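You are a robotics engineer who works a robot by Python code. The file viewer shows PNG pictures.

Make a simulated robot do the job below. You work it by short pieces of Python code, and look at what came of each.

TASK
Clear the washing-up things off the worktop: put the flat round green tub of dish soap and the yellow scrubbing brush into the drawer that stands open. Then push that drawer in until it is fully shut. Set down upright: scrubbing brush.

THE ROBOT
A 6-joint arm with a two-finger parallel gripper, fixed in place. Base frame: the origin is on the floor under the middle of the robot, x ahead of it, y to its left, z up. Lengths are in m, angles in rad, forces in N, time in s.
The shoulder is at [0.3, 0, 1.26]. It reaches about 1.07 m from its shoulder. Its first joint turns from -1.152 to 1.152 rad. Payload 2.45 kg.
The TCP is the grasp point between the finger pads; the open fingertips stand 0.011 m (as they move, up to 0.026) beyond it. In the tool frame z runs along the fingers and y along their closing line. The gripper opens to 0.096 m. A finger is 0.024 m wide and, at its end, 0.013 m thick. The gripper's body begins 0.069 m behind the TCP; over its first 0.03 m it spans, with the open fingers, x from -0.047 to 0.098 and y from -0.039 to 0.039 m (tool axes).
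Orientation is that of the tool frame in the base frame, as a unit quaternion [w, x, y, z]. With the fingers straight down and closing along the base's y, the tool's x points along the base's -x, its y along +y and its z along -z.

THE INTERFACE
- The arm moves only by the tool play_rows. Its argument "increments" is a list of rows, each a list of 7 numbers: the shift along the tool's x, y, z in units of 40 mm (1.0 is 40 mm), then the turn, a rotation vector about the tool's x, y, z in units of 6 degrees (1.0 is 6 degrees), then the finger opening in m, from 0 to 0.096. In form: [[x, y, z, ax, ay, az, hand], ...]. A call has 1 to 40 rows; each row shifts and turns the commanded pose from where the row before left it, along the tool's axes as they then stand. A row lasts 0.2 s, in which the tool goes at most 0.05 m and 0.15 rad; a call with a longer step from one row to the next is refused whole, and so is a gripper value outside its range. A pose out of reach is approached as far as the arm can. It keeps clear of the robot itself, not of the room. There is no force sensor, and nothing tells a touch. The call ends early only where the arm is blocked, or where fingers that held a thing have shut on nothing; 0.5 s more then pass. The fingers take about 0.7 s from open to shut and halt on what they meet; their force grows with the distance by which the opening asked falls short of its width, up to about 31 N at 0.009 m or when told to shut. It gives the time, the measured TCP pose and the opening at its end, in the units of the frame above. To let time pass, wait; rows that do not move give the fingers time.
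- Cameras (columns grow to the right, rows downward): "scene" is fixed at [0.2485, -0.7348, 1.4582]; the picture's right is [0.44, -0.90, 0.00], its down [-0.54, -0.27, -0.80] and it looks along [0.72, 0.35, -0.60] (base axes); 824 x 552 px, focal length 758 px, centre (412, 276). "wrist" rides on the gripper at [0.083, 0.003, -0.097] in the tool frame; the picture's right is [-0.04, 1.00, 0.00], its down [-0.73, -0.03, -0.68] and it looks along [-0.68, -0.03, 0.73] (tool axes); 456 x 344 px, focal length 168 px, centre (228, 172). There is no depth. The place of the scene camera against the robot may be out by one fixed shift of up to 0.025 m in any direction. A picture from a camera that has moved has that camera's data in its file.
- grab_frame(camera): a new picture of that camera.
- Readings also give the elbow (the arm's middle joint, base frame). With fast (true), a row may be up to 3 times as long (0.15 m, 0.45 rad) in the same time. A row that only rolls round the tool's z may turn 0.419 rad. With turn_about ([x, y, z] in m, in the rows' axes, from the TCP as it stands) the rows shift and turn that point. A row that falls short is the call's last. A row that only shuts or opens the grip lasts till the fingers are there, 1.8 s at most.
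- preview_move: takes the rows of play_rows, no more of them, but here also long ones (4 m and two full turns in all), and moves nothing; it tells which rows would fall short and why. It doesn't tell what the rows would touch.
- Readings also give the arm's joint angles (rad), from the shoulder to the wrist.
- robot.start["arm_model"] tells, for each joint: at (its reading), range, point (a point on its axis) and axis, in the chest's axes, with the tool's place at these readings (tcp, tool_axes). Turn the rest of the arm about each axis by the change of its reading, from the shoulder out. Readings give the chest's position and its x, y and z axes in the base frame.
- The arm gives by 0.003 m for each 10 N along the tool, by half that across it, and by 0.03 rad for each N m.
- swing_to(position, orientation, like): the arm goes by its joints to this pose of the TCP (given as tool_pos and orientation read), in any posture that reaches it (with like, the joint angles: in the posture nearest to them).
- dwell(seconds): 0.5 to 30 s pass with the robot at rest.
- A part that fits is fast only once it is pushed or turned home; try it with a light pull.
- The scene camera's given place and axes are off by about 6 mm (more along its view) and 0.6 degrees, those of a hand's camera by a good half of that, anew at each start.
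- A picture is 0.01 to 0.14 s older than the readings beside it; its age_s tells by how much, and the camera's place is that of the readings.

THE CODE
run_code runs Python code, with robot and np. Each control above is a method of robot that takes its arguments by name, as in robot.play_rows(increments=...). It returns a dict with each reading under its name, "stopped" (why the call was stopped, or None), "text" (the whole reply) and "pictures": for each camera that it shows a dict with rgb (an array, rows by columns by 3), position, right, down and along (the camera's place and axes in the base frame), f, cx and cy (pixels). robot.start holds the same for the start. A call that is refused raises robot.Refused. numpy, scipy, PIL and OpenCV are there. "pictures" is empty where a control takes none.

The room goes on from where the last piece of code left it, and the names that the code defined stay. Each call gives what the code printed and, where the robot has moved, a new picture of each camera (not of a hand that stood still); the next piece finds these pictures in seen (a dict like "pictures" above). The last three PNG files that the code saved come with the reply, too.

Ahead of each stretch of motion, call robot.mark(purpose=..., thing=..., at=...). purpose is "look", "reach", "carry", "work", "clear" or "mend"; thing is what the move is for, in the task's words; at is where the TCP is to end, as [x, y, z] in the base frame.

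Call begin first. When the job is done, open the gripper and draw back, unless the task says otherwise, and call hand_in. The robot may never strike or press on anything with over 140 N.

Request:
begin()

```text
The code runs in /workdir/runs/start0.
time_s: 0.0
tool_pos: [1.0195, 0.0731, 0.8839]
orientation: [-0.001, 0.0, 1.0, 0.0]
finger_gap: 0.0963
joint angles: [-0.101, 0.796, 0.0, 1.213, 0.0, -2.007, 0.101]
elbow: [0.6448, 0.0334, 0.9805]
chest position: [0.3031, -0.0011, 1.2588]
chest axes: [[1.0, 0.0, -0.0021], [0.0, 1.0, -0.0002], [0.0021, 0.0002, 1.0]]
at 0 s; pictures: scene, wrist
```

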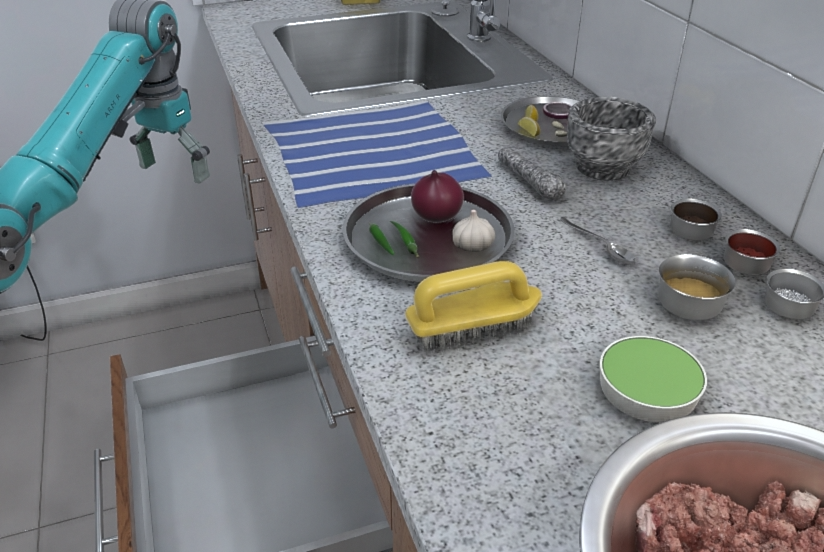

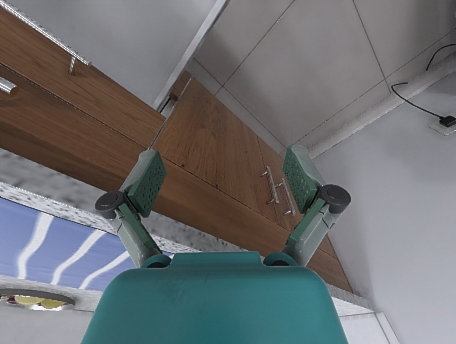

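```python
import json
s=robot.start
for k,v in s.items():
    if k!='pictures': print(k, v)
for c,p in s['pictures'].items():
    print(c,{k:v for k,v in p.items() if k!='rgb'})
from PIL import Image
Image.fromarray(s['pictures']['scene']['rgb']).resize((1648,1104),Image.LANCZOS).save('scene0.png')
Image.fromarray(s['pictures']['wrist']['rgb']).resize((1368,1032),Image.LANCZOS).save('wrist0.png')
print([m for m in dir(robot) if not m.startswith('_')])
```

```text
stopped None
text time_s: 0.0
tool_pos: [1.0195, 0.0731, 0.8839]
orientation: [-0.001, 0.0, 1.0, 0.0]
finger_gap: 0.0963
joint angles: [-0.101, 0.796, 0.0, 1.213, 0.0, -2.007, 0.101]
elbow: [0.6448, 0.0334, 0.9805]
chest position: [0.3031, -0.0011, 1.2588]
chest axes: [[1.0, 0.0, -0.0021], [0.0, 1.0, -0.0002], [0.0021, 0.0002, 1.0]]
time_s 0.0
tool_pos [1.0195, 0.0731, 0.8839]
orientation [-0.001, 0.0, 1.0, 0.0]
finger_gap 0.0963
joint angles [-0.101, 0.796, 0.0, 1.213, 0.0, -2.007, 0.101]
elbow [0.6448, 0.0334, 0.9805]
chest position [0.3031, -0.0011, 1.2588]
chest axes [[1.0, 0.0, -0.0021], [0.0, 1.0, -0.0002], [0.0021, 0.0002, 1.0]]
arm_model {'at': [-0.10123, 0.79535, 0.0, 1.21248, -0.00017, -2.00678, 0.10123], 'range': [[-1.11701, 1.11701], [-1.46608, 2.16421], [0.0, 0.0], [0.03491, 2.56563], [-2.86234, 2.86234], [-2.00713, 2.00713], [-3.00197, 3.00197]], 'point': [[-0.0028, -0.0003, 0.101], [-0.0026, -0.0003, 0.001], [0.0925, 0.0094, -0.0923], [0.3429, 0.0348, -0.2806], [0.474, 0.0481, -0.264], [0.7158, 0.0727, -0.1499], [0.716, 0.0727, -0.2199]], 'axis': [[0.0021, 0.0002, -1.0], [0.101, -0.9949, 0.0], [0.0, 0.0, 0.0], [0.101, -0.9949, 0.0], [0.9005, 0.0914, 0.4252], [0.101, -0.9949, 0.0001], [0.0031, 0.0002, -1.0]], 'slides': [False, False, False, False, False, False, False], 'tcp': [0.7165, 0.0727, -0.3715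], 'tool_axes': [[-1.0, 0.0001, -0.0031], [0.0001, 1.0, 0.0002], [0.0031, 0.0002, -1.0]]}
scene {'position': array([ 0.2485, -0.7348,  1.4582]), 'right': array([ 0.4406, -0.8977,  0.    ]), 'down': array([-0.54  , -0.265 , -0.7989]), 'along': array([ 0.7171,  0.352 , -0.6015]), 'f': 758.3, 'cx': 412.0, 'cy': 276.0, 'age_s': 0.053}
wrist {'position': array([0.9364, 0.0766, 0.9809]), 'right': array([ 4.020e-02,  9.992e-01, -4.000e-04]), 'down': array([ 0.7338, -0.0292,  0.6788]), 'along': array([ 0.6782, -0.0276, -0.7344]), 'f': 168.5, 'cx': 228.0, 'cy': 172.0, 'age_s': 0.05}
['Refused', 'start']
at 0 s; pictures: scene0.png, wrist0.png
```

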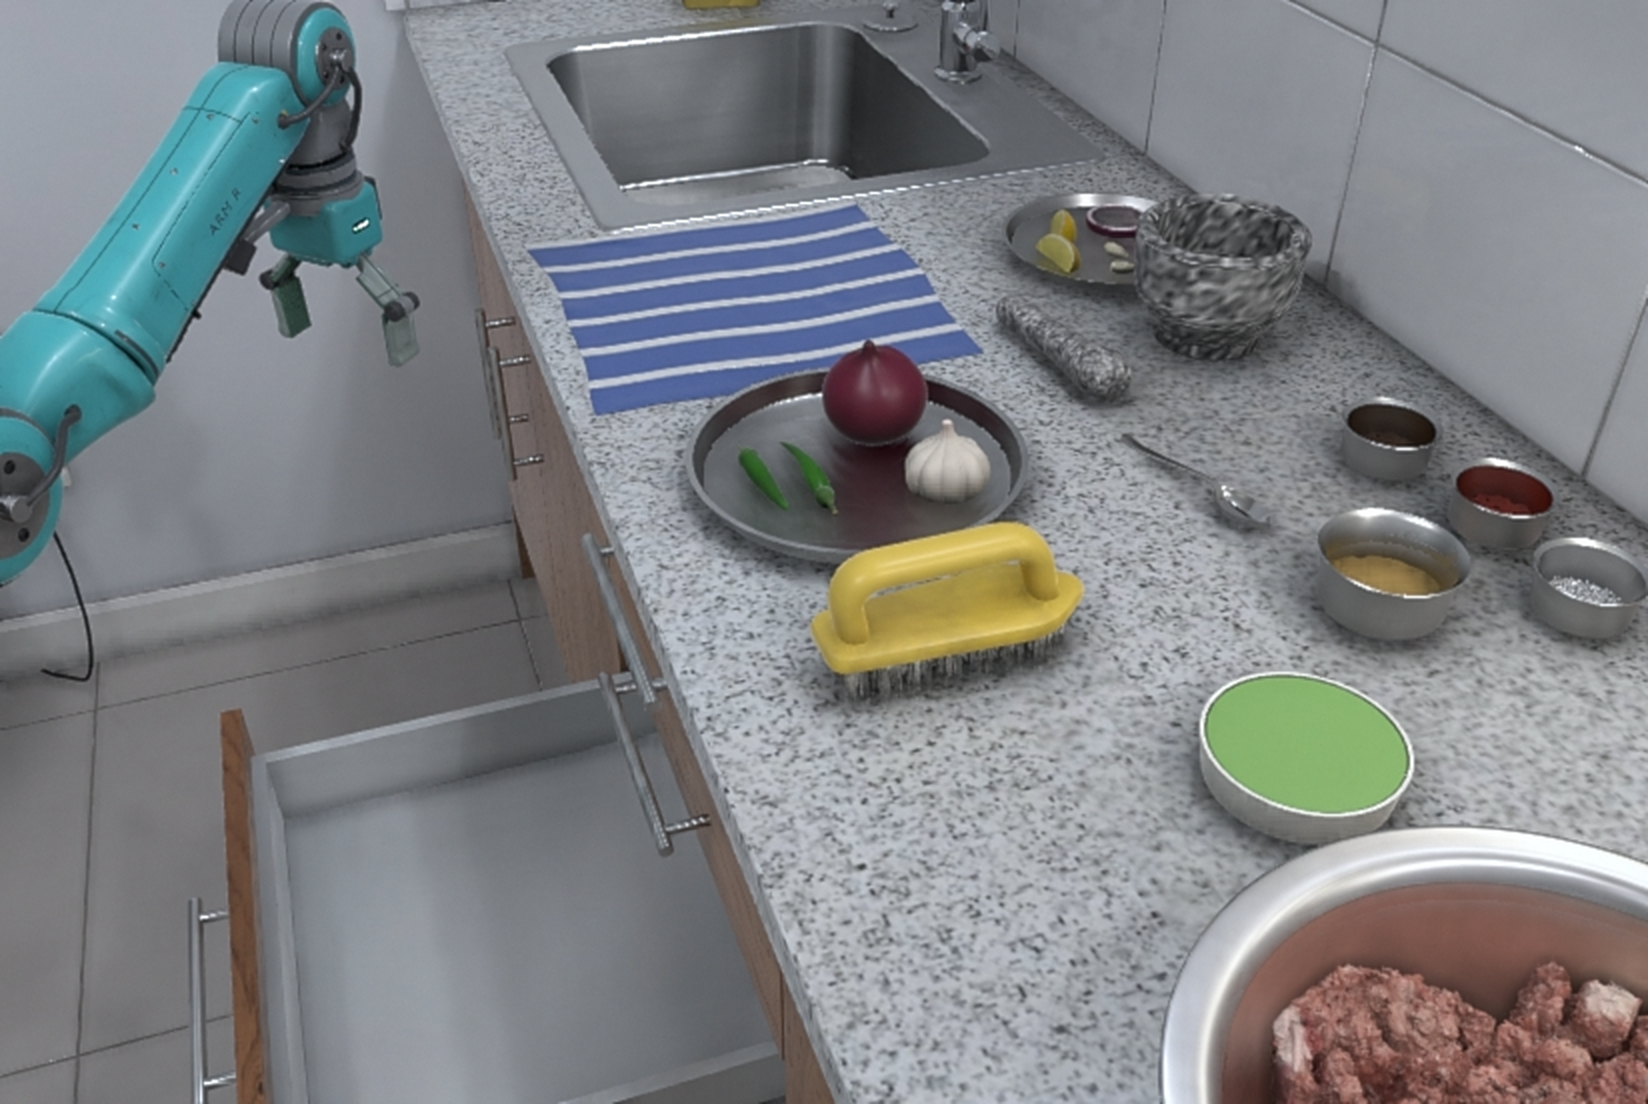

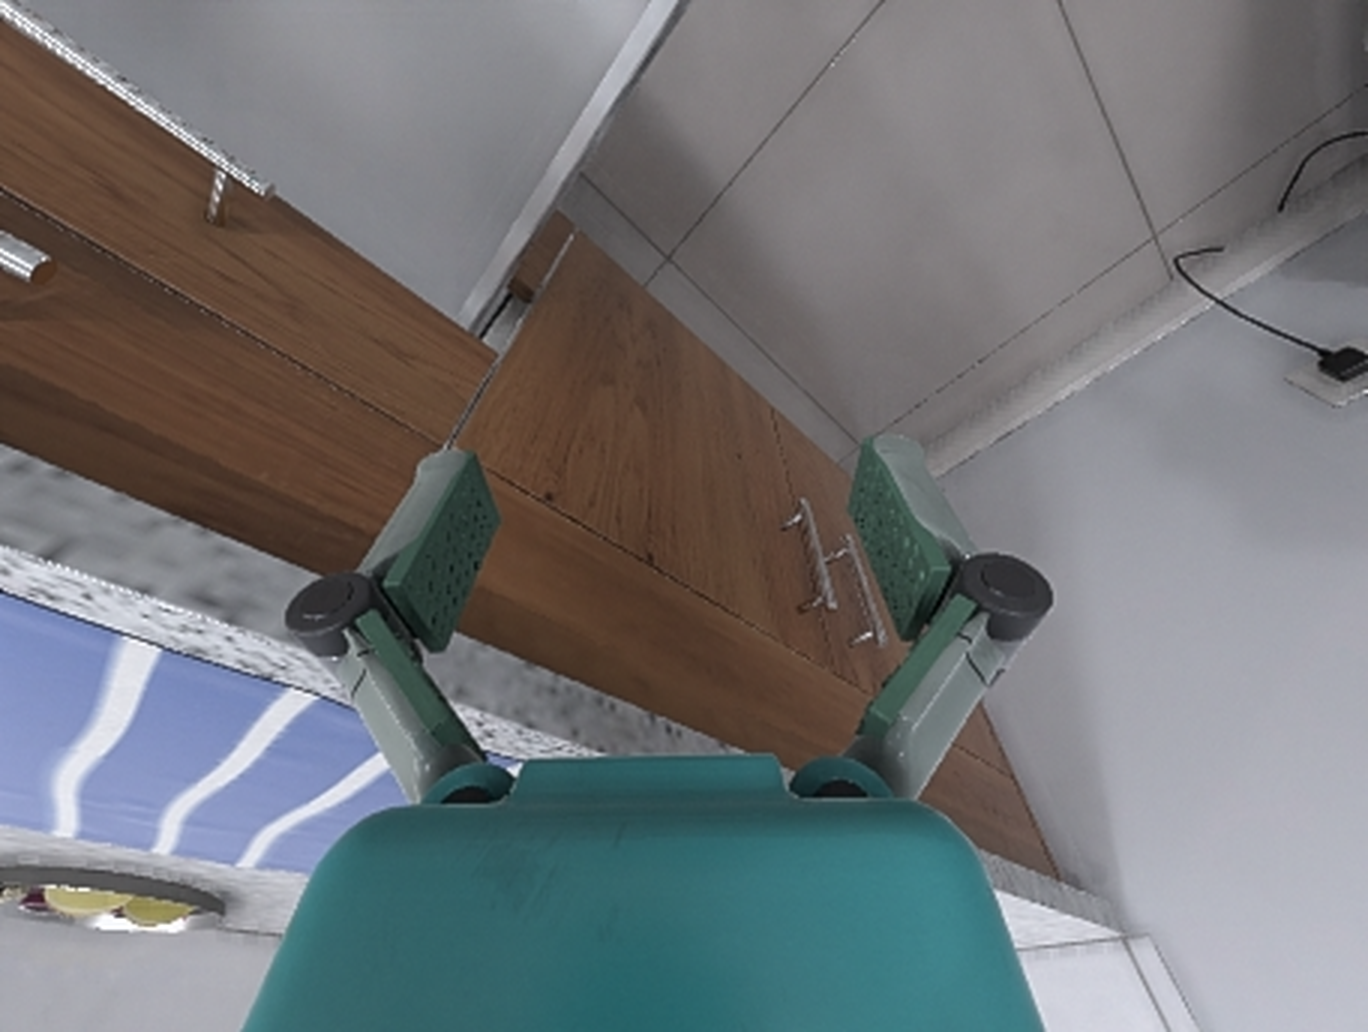

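```python
from scipy.spatial.transform import Rotation as Rot
from PIL import ImageDraw
S0=s['pictures']['scene']; W0=s['pictures']['wrist']
def ray(c,u,v):
    d=c['along']+c['right']*(u-c['cx'])/c['f']+c['down']*(v-c['cy'])/c['f']
    return np.array(c['position'],float), d/np.linalg.norm(d)
def atz(c,u,v,z):
    o,d=ray(c,u,v); return o+d*(z-o[2])/d[2]
def proj(c,p):
    q=np.array(p)-c['position']; 
    return np.array([c['cx']+c['f']*(q@c['right'])/(q@c['along']), c['cy']+c['f']*(q@c['down'])/(q@c['along'])])
def tri(obs):
    A=np.zeros((3,3));b=np.zeros(3)
    for c,u,v in obs:
        o,d=ray(c,u,v);M=np.eye(3)-np.outer(d,d);A+=M;b+=M@o
    p=np.linalg.solve(A,b)
    return p,[np.round(proj(c,p)-[u,v],1) for c,u,v in obs]
def crop(c,box,name,k=6,grid=20):
    im=Image.fromarray(c['rgb'] if isinstance(c,dict) else c).crop(box)
    im=im.resize((im.width*k,im.height*k),Image.BICUBIC)
    d=ImageDraw.Draw(im)
    if grid:
        for x in range((box[0]//grid+1)*grid,box[2],grid):
            X=(x-box[0])*k; d.line([X,0,X,8],fill='red'); d.text((X+2,8),str(x),fill='red')
            for y in range((box[1]//grid+1)*grid,box[3],grid):
                Y=(y-box[1])*k; d.line([X-2,Y,X+2,Y],fill='red'); d.line([X,Y-2,X,Y+2],fill='red')
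        for y in range((box[1]//grid+1)*grid,box[3],grid):
            Y=(y-box[1])*k; d.line([0,Y,8,Y],fill='red'); d.text((10,Y-4),str(y),fill='red')
    im.save(name)
np.set_printoptions(precision=4,suppress=True)
crop(S0,(200,100,400,460),'a.png',4)
crop(W0,(0,0,240,200),'b.png',5)
crop(W0,(200,100,360,260),'c.png',6)
for z in (0.85,0.9):
    print(z,[atz(S0,u,v,z) for u,v in [(203,8),(418,548),(264,124),(297,206),(490,175),(653,372)]])
```

```text
0.85 [array([1.7473, 0.586 , 0.85  ]), array([ 0.6093, -0.5637,  0.85  ]), array([1.2673, 0.0649, 0.85  ]), array([ 1.0554, -0.1441,  0.85  ]), array([ 1.2735, -0.3725,  0.85  ]), array([ 0.9313, -0.7061,  0.85  ])]
0.9 [array([1.6241, 0.4774, 0.9   ]), array([ 0.5797, -0.5778,  0.9   ]), array([ 1.1836, -0.0008,  0.9   ]), array([ 0.989 , -0.1926,  0.9   ]), array([ 1.1892, -0.4022,  0.9   ]), array([ 0.8751, -0.7085,  0.9   ])]
at 0 s; pictures: a.png, b.png, c.png
```

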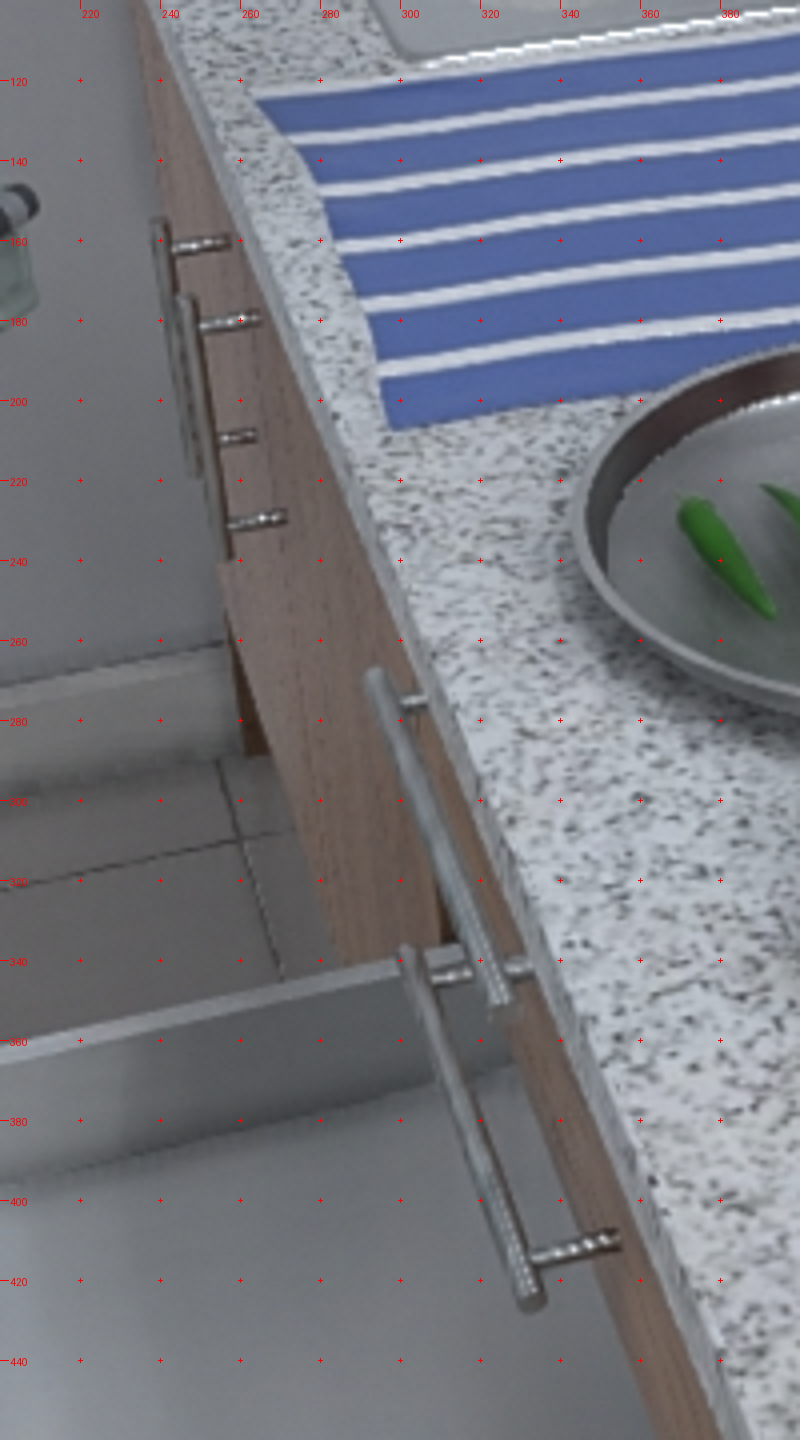

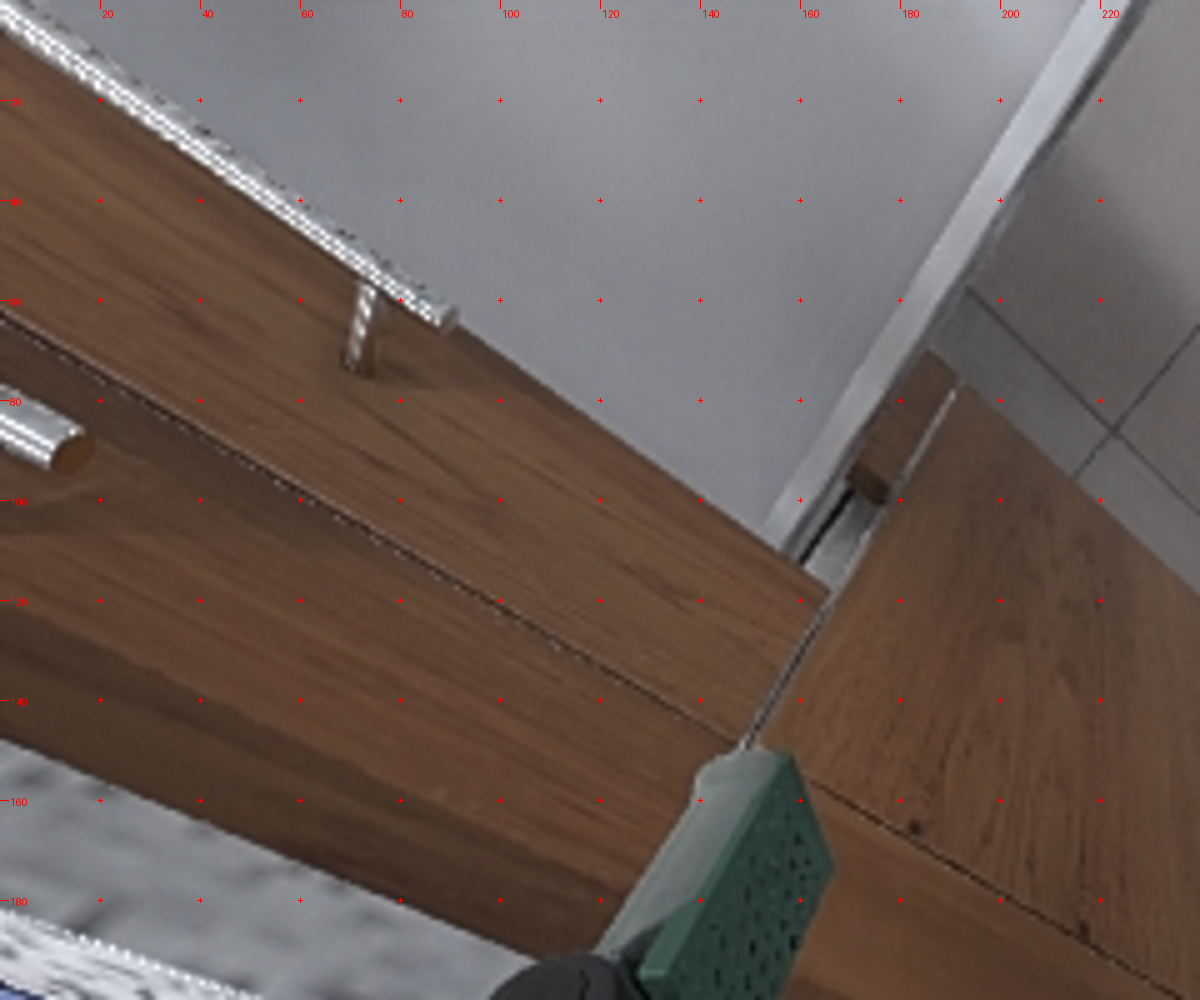

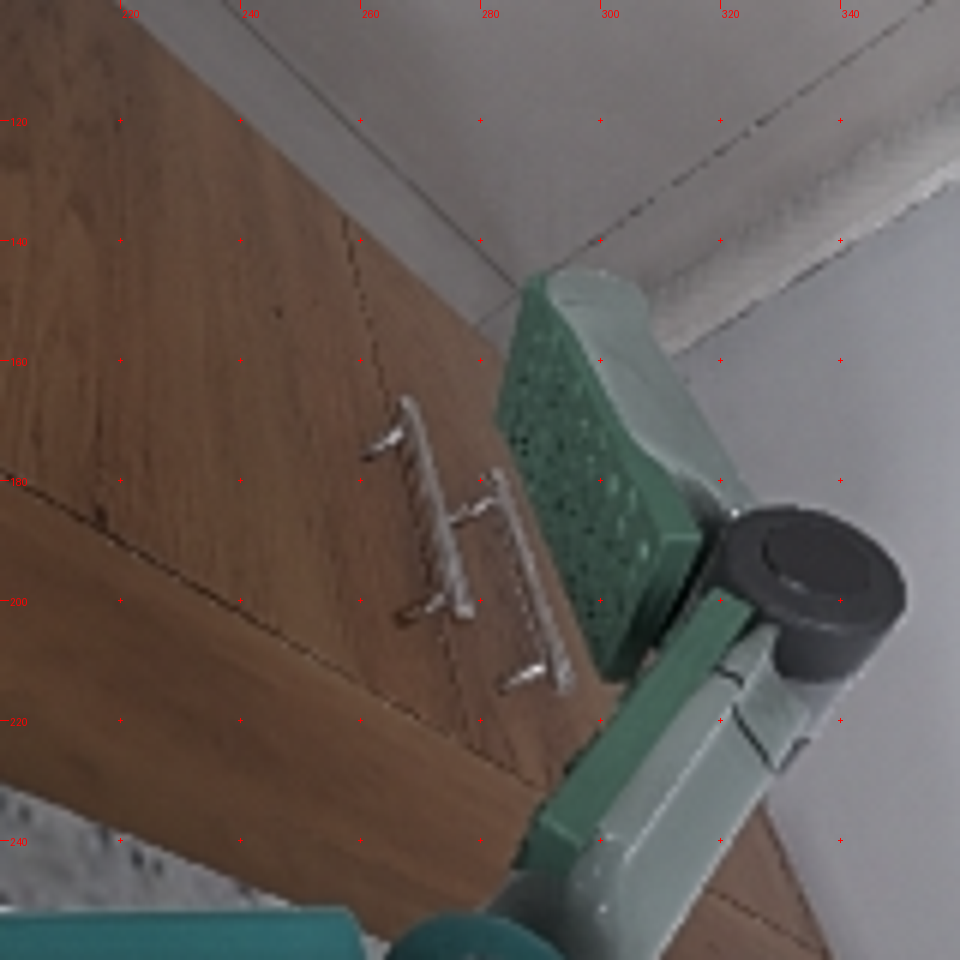

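```python
for n,a,b in [('h1end',(293.5,268),(14.5,90)),('h2end',(302,337),(90,64)),('d1top',(246,173.5),(277.5,202)),('d1bot',(256,239),(267.5,166.5)),('d2top',(240,154.5),(294.5,214.5)),('tile',(259.5,309.5),(286.5,148)),
  ('st1',(272,134.5),(128,252.5)),('st2',(279.5,147.5),(101,231)),('st3',(284,161.5),(46.5,214))]:
    print(n,tri([(S0,*a),(W0,*b)]))
print(proj(S0,[1.0195,0.0731+0.048,0.8839-0.011]),proj(S0,[1.0195,0.0731-0.048,0.8839-0.011]))
crop(S0,(100,80,240,200),'a.png',7)
crop(S0,(390,240,560,370),'b.png',7)
crop(S0,(580,310,730,440),'c.png',7)
```

```text
h1end (array([ 0.991 , -0.1691,  0.7798]), [array([-1.7,  2.1]), array([-0.5,  3.5])])
h2end (array([ 0.9916, -0.168 ,  0.6404]), [array([-2.4,  2.1]), array([-0.6,  2.9])])
d1top (array([1.376 , 0.2159, 0.6541]), [array([-0.3,  0.7]), array([0. , 0.5])])
d1bot (array([1.3699, 0.2111, 0.4895]), [array([-0.6,  0.7]), array([-0.2,  0.5])])
d2top (array([1.4514, 0.2873, 0.6498]), [array([ 0. , -0.4]), array([-0.1, -0.3])])
tile (array([1.6311, 0.4578, 0.0003]), [array([-0.4,  0.3]), array([-0.1,  0.2])])
st1 (array([ 1.1382, -0.0484,  0.9049]), [array([-0.2,  3.7]), array([-0.3,  5.5])])
st2 (array([ 1.1156, -0.0751,  0.894 ]), [array([-1. ,  6.3]), array([-1.3,  9.4])])
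st3 (array([ 1.0779, -0.1081,  0.8955]), [array([-1.6,  6.5]), array([-2.4, 10.7])])
[142.5325 165.6344] [190.5046 178.9074]
at 0 s; pictures: a.png, b.png, c.png
```

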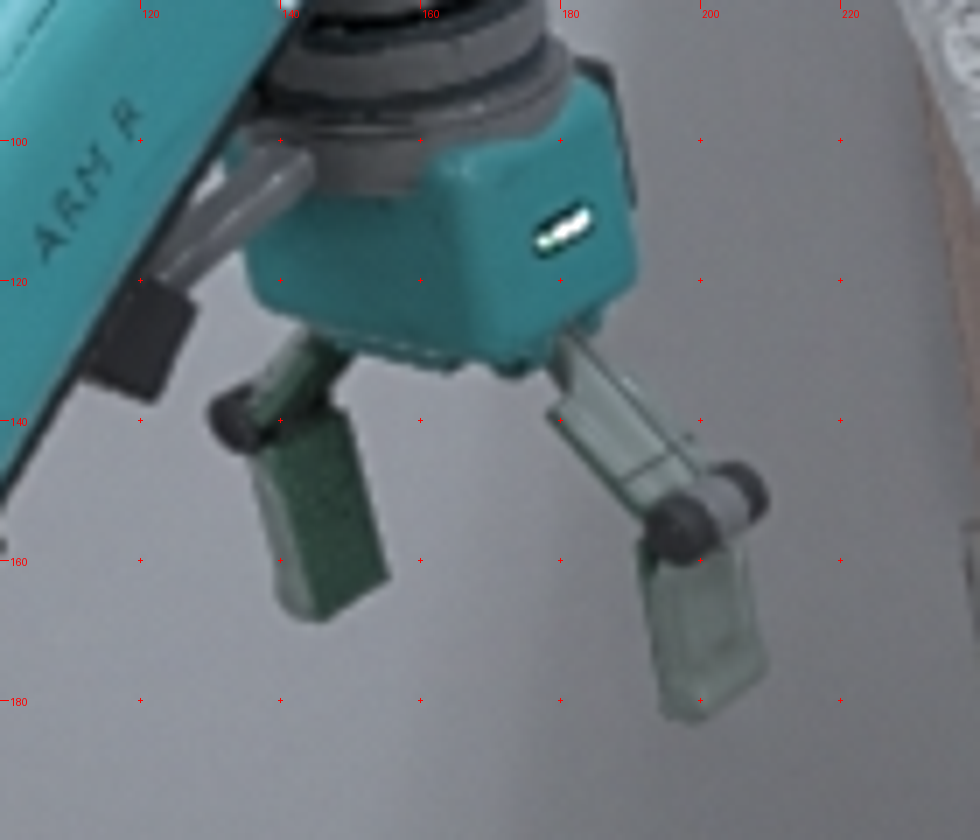

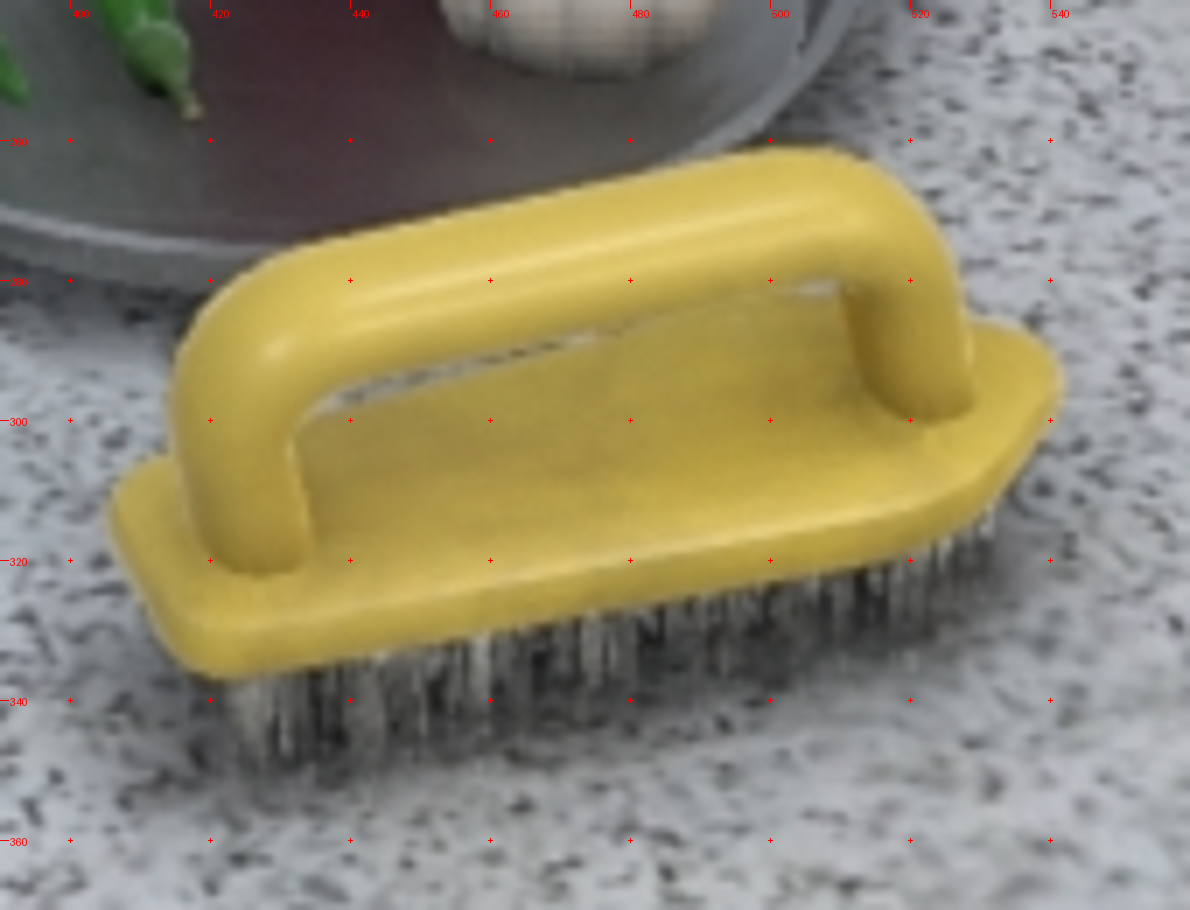

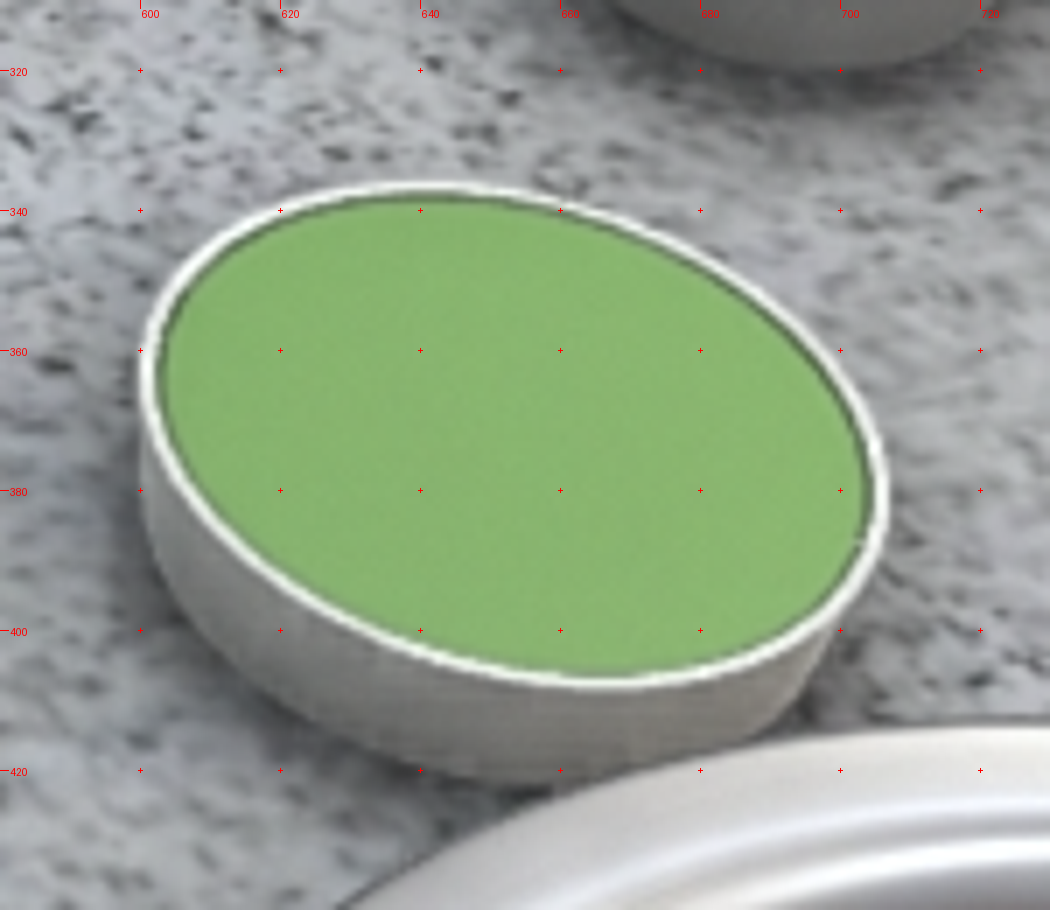

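```python
import cv2
from scipy.optimize import least_squares
def green_contour(c,box):
    im=c['rgb'].astype(float)
    g=im[...,1]-0.5*(im[...,0]+im[...,2])
    m=np.zeros(g.shape,np.uint8); x0,y0,x1,y1=box
    k=4
    G=cv2.resize(g[y0:y1,x0:x1],None,fx=k,fy=k,interpolation=cv2.INTER_CUBIC)
    th=np.percentile(G,90)*0.45
    cs,_=cv2.findContours((G>th).astype(np.uint8),cv2.RETR_EXTERNAL,cv2.CHAIN_APPROX_NONE)
    cc=max(cs,key=cv2.contourArea)[:,0,:]
    return (cc+0.5)/k+[x0,y0]
cc=green_contour(S0,(590,325,720,425))
def fitcirc(P):
    A=np.c_[2*P[:,:2],np.ones(len(P))];b=(P[:,:2]**2).sum(1)
    x=np.linalg.lstsq(A,b,rcond=None)[0]; r=np.sqrt(x[2]+x[0]**2+x[1]**2)
    return x[:2],r,np.std(np.linalg.norm(P[:,:2]-x[:2],axis=1))
outer=[(599.7,363),(641,335.5),(707.2,380),(667,408.5),(620,339.3),(680,345.3),(700,362),(620,394),(640,404.5),(697,400)]
for z in (0.89,0.91,0.93,0.95):
    print(z,fitcirc(np.array([atz(S0,u,v,z) for u,v in cc])),fitcirc(np.array([atz(S0,u,v,z) for u,v in outer])))
crop(S0,(80,330,260,552),'a.png',5)
crop(W0,(0,170,240,344),'b.png',5)
crop(S0,(240,400,460,552),'c.png',5)
```

```text
0.89 (array([ 0.8885, -0.7073]), np.float64(0.0519287647406746), np.float64(0.00023423036318470823)) (array([ 0.8892, -0.7073]), np.float64(0.05562542499500377), np.float64(0.0003433053531177093))
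0.91 (array([ 0.866 , -0.7083]), np.float64(0.05010093071249786), np.float64(0.00022598571822924658)) (array([ 0.8667, -0.7083]), np.float64(0.053667472689656236), np.float64(0.0003312213913747798))
0.93 (array([ 0.8434, -0.7093]), np.float64(0.048273096684319415), np.float64(0.00021774107327378556)) (array([ 0.8441, -0.7092]), np.float64(0.05170952038429541), np.float64(0.00031913742963181254))
0.95 (array([ 0.8209, -0.7102]), np.float64(0.04644526265612352), np.float64(0.00020949642831831936)) (array([ 0.8216, -0.7102]), np.float64(0.049751568078952084), np.float64(0.00030705346788880214))
at 0 s; pictures: a.png, b.png, c.png
```

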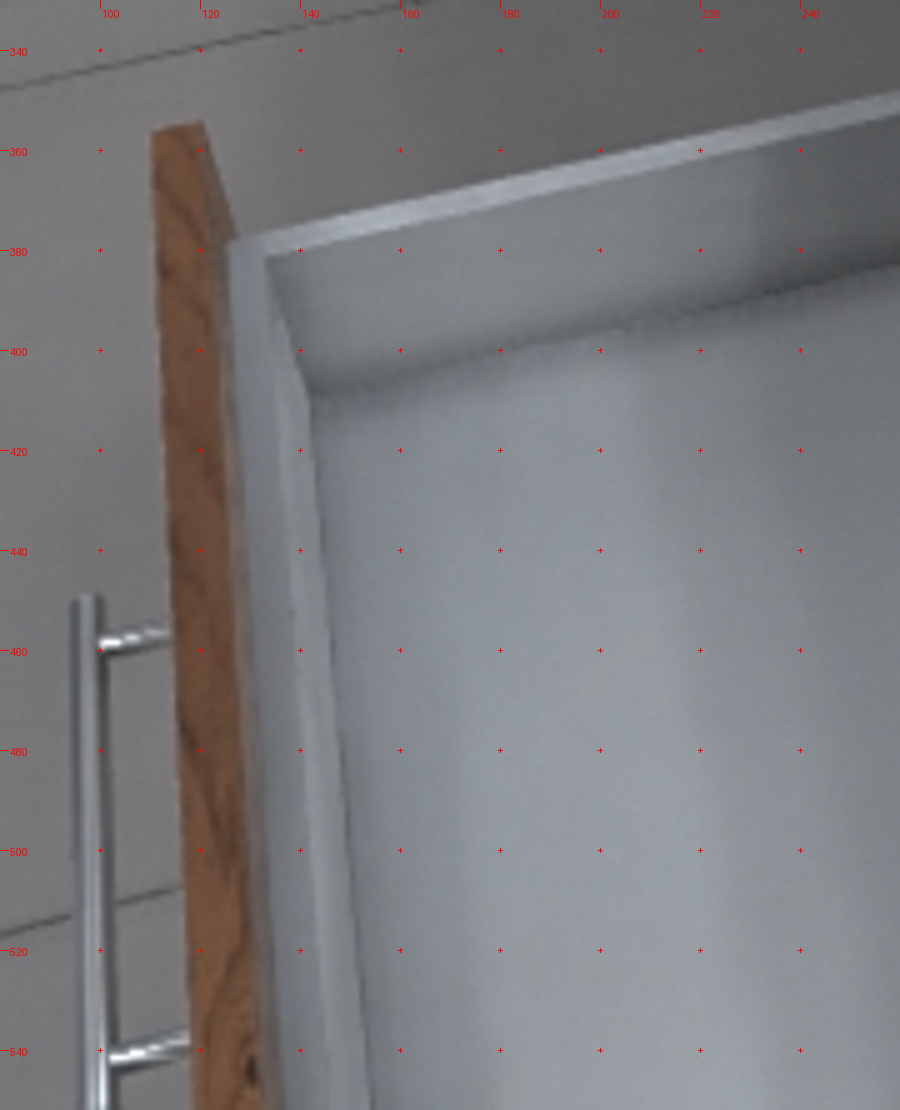

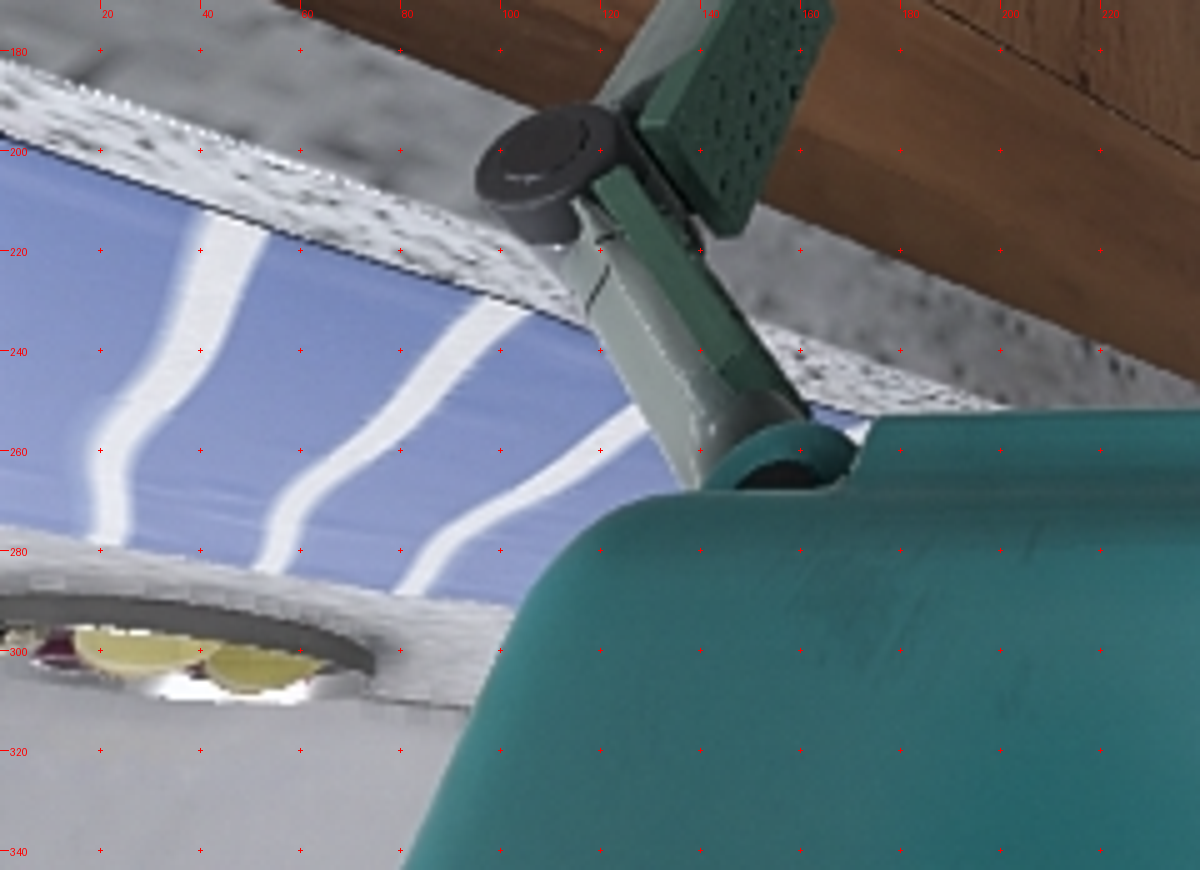

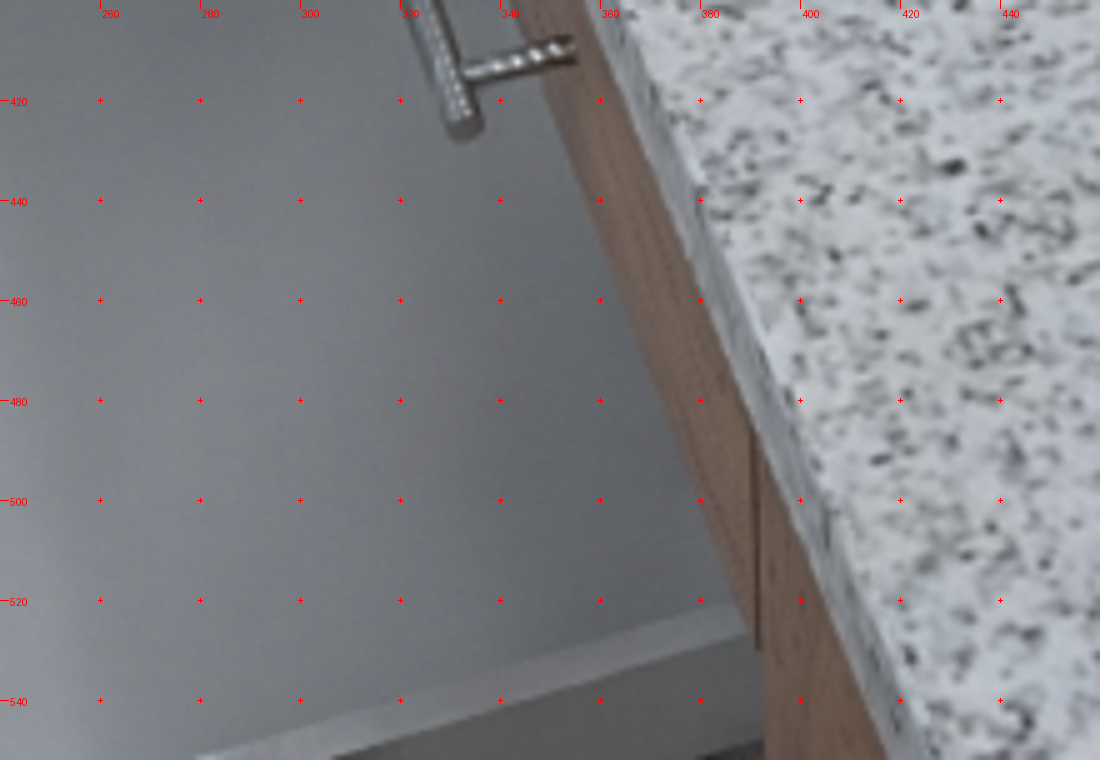

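```python
for p in [(46.5,214),(101,231),(172,255),(22,278.5),(54,284.5),(81.5,289)]: print('w',p,atz(W0,*p,0.902))
crop(S0,(250,90,510,220),'a.png',5)
crop(W0,(110,120,350,260),'b.png',6)
crop(S0,(0,230,300,552),'c.png',4)
for p in [(272,134.5),(279.5,147.5),(284,161.5),(290,176),(294.5,192.5)]: print('s',p,atz(S0,*p,0.902))
for sx in (-0.012,0.012):
  for sy in (-0.048,0.048): print(sx,sy,proj(W0,[1.0195+sx,0.0731+sy,0.8839-0.011]),proj(S0,[1.0195+sx,0.0731+sy,0.8839-0.011]))
```

```text
w (46.5, 214) [ 1.0506 -0.0786  0.902 ]
w (101, 231) [ 1.0802 -0.0491  0.902 ]
w (172, 255) [1.1389 0.0028 0.902 ]
w (22, 278.5) [ 1.2192 -0.2515  0.902 ]
w (54, 284.5) [ 1.253  -0.2266  0.902 ]
w (81.5, 289) [ 1.2826 -0.1987  0.902 ]
s (272, 134.5) [ 1.154  -0.0375  0.902 ]
s (279.5, 147.5) [ 1.1215 -0.074   0.902 ]
s (284, 161.5) [ 1.0862 -0.1061  0.902 ]
s (290, 176) [ 1.0528 -0.1391  0.902 ]
s (294.5, 192.5) [ 1.0156 -0.1713  0.902 ]
-0.012 -0.048 [164.5529 146.3462] [185.422  182.4116]
-0.012 0.048 [291.1884 142.0684] [137.2485 168.9443]
0.012 -0.048 [172.783  169.6538] [195.5132 175.4542]
0.012 0.048 [285.1152 166.2975] [147.7415 162.3713]
at 0 s; pictures: a.png, b.png, c.png
```

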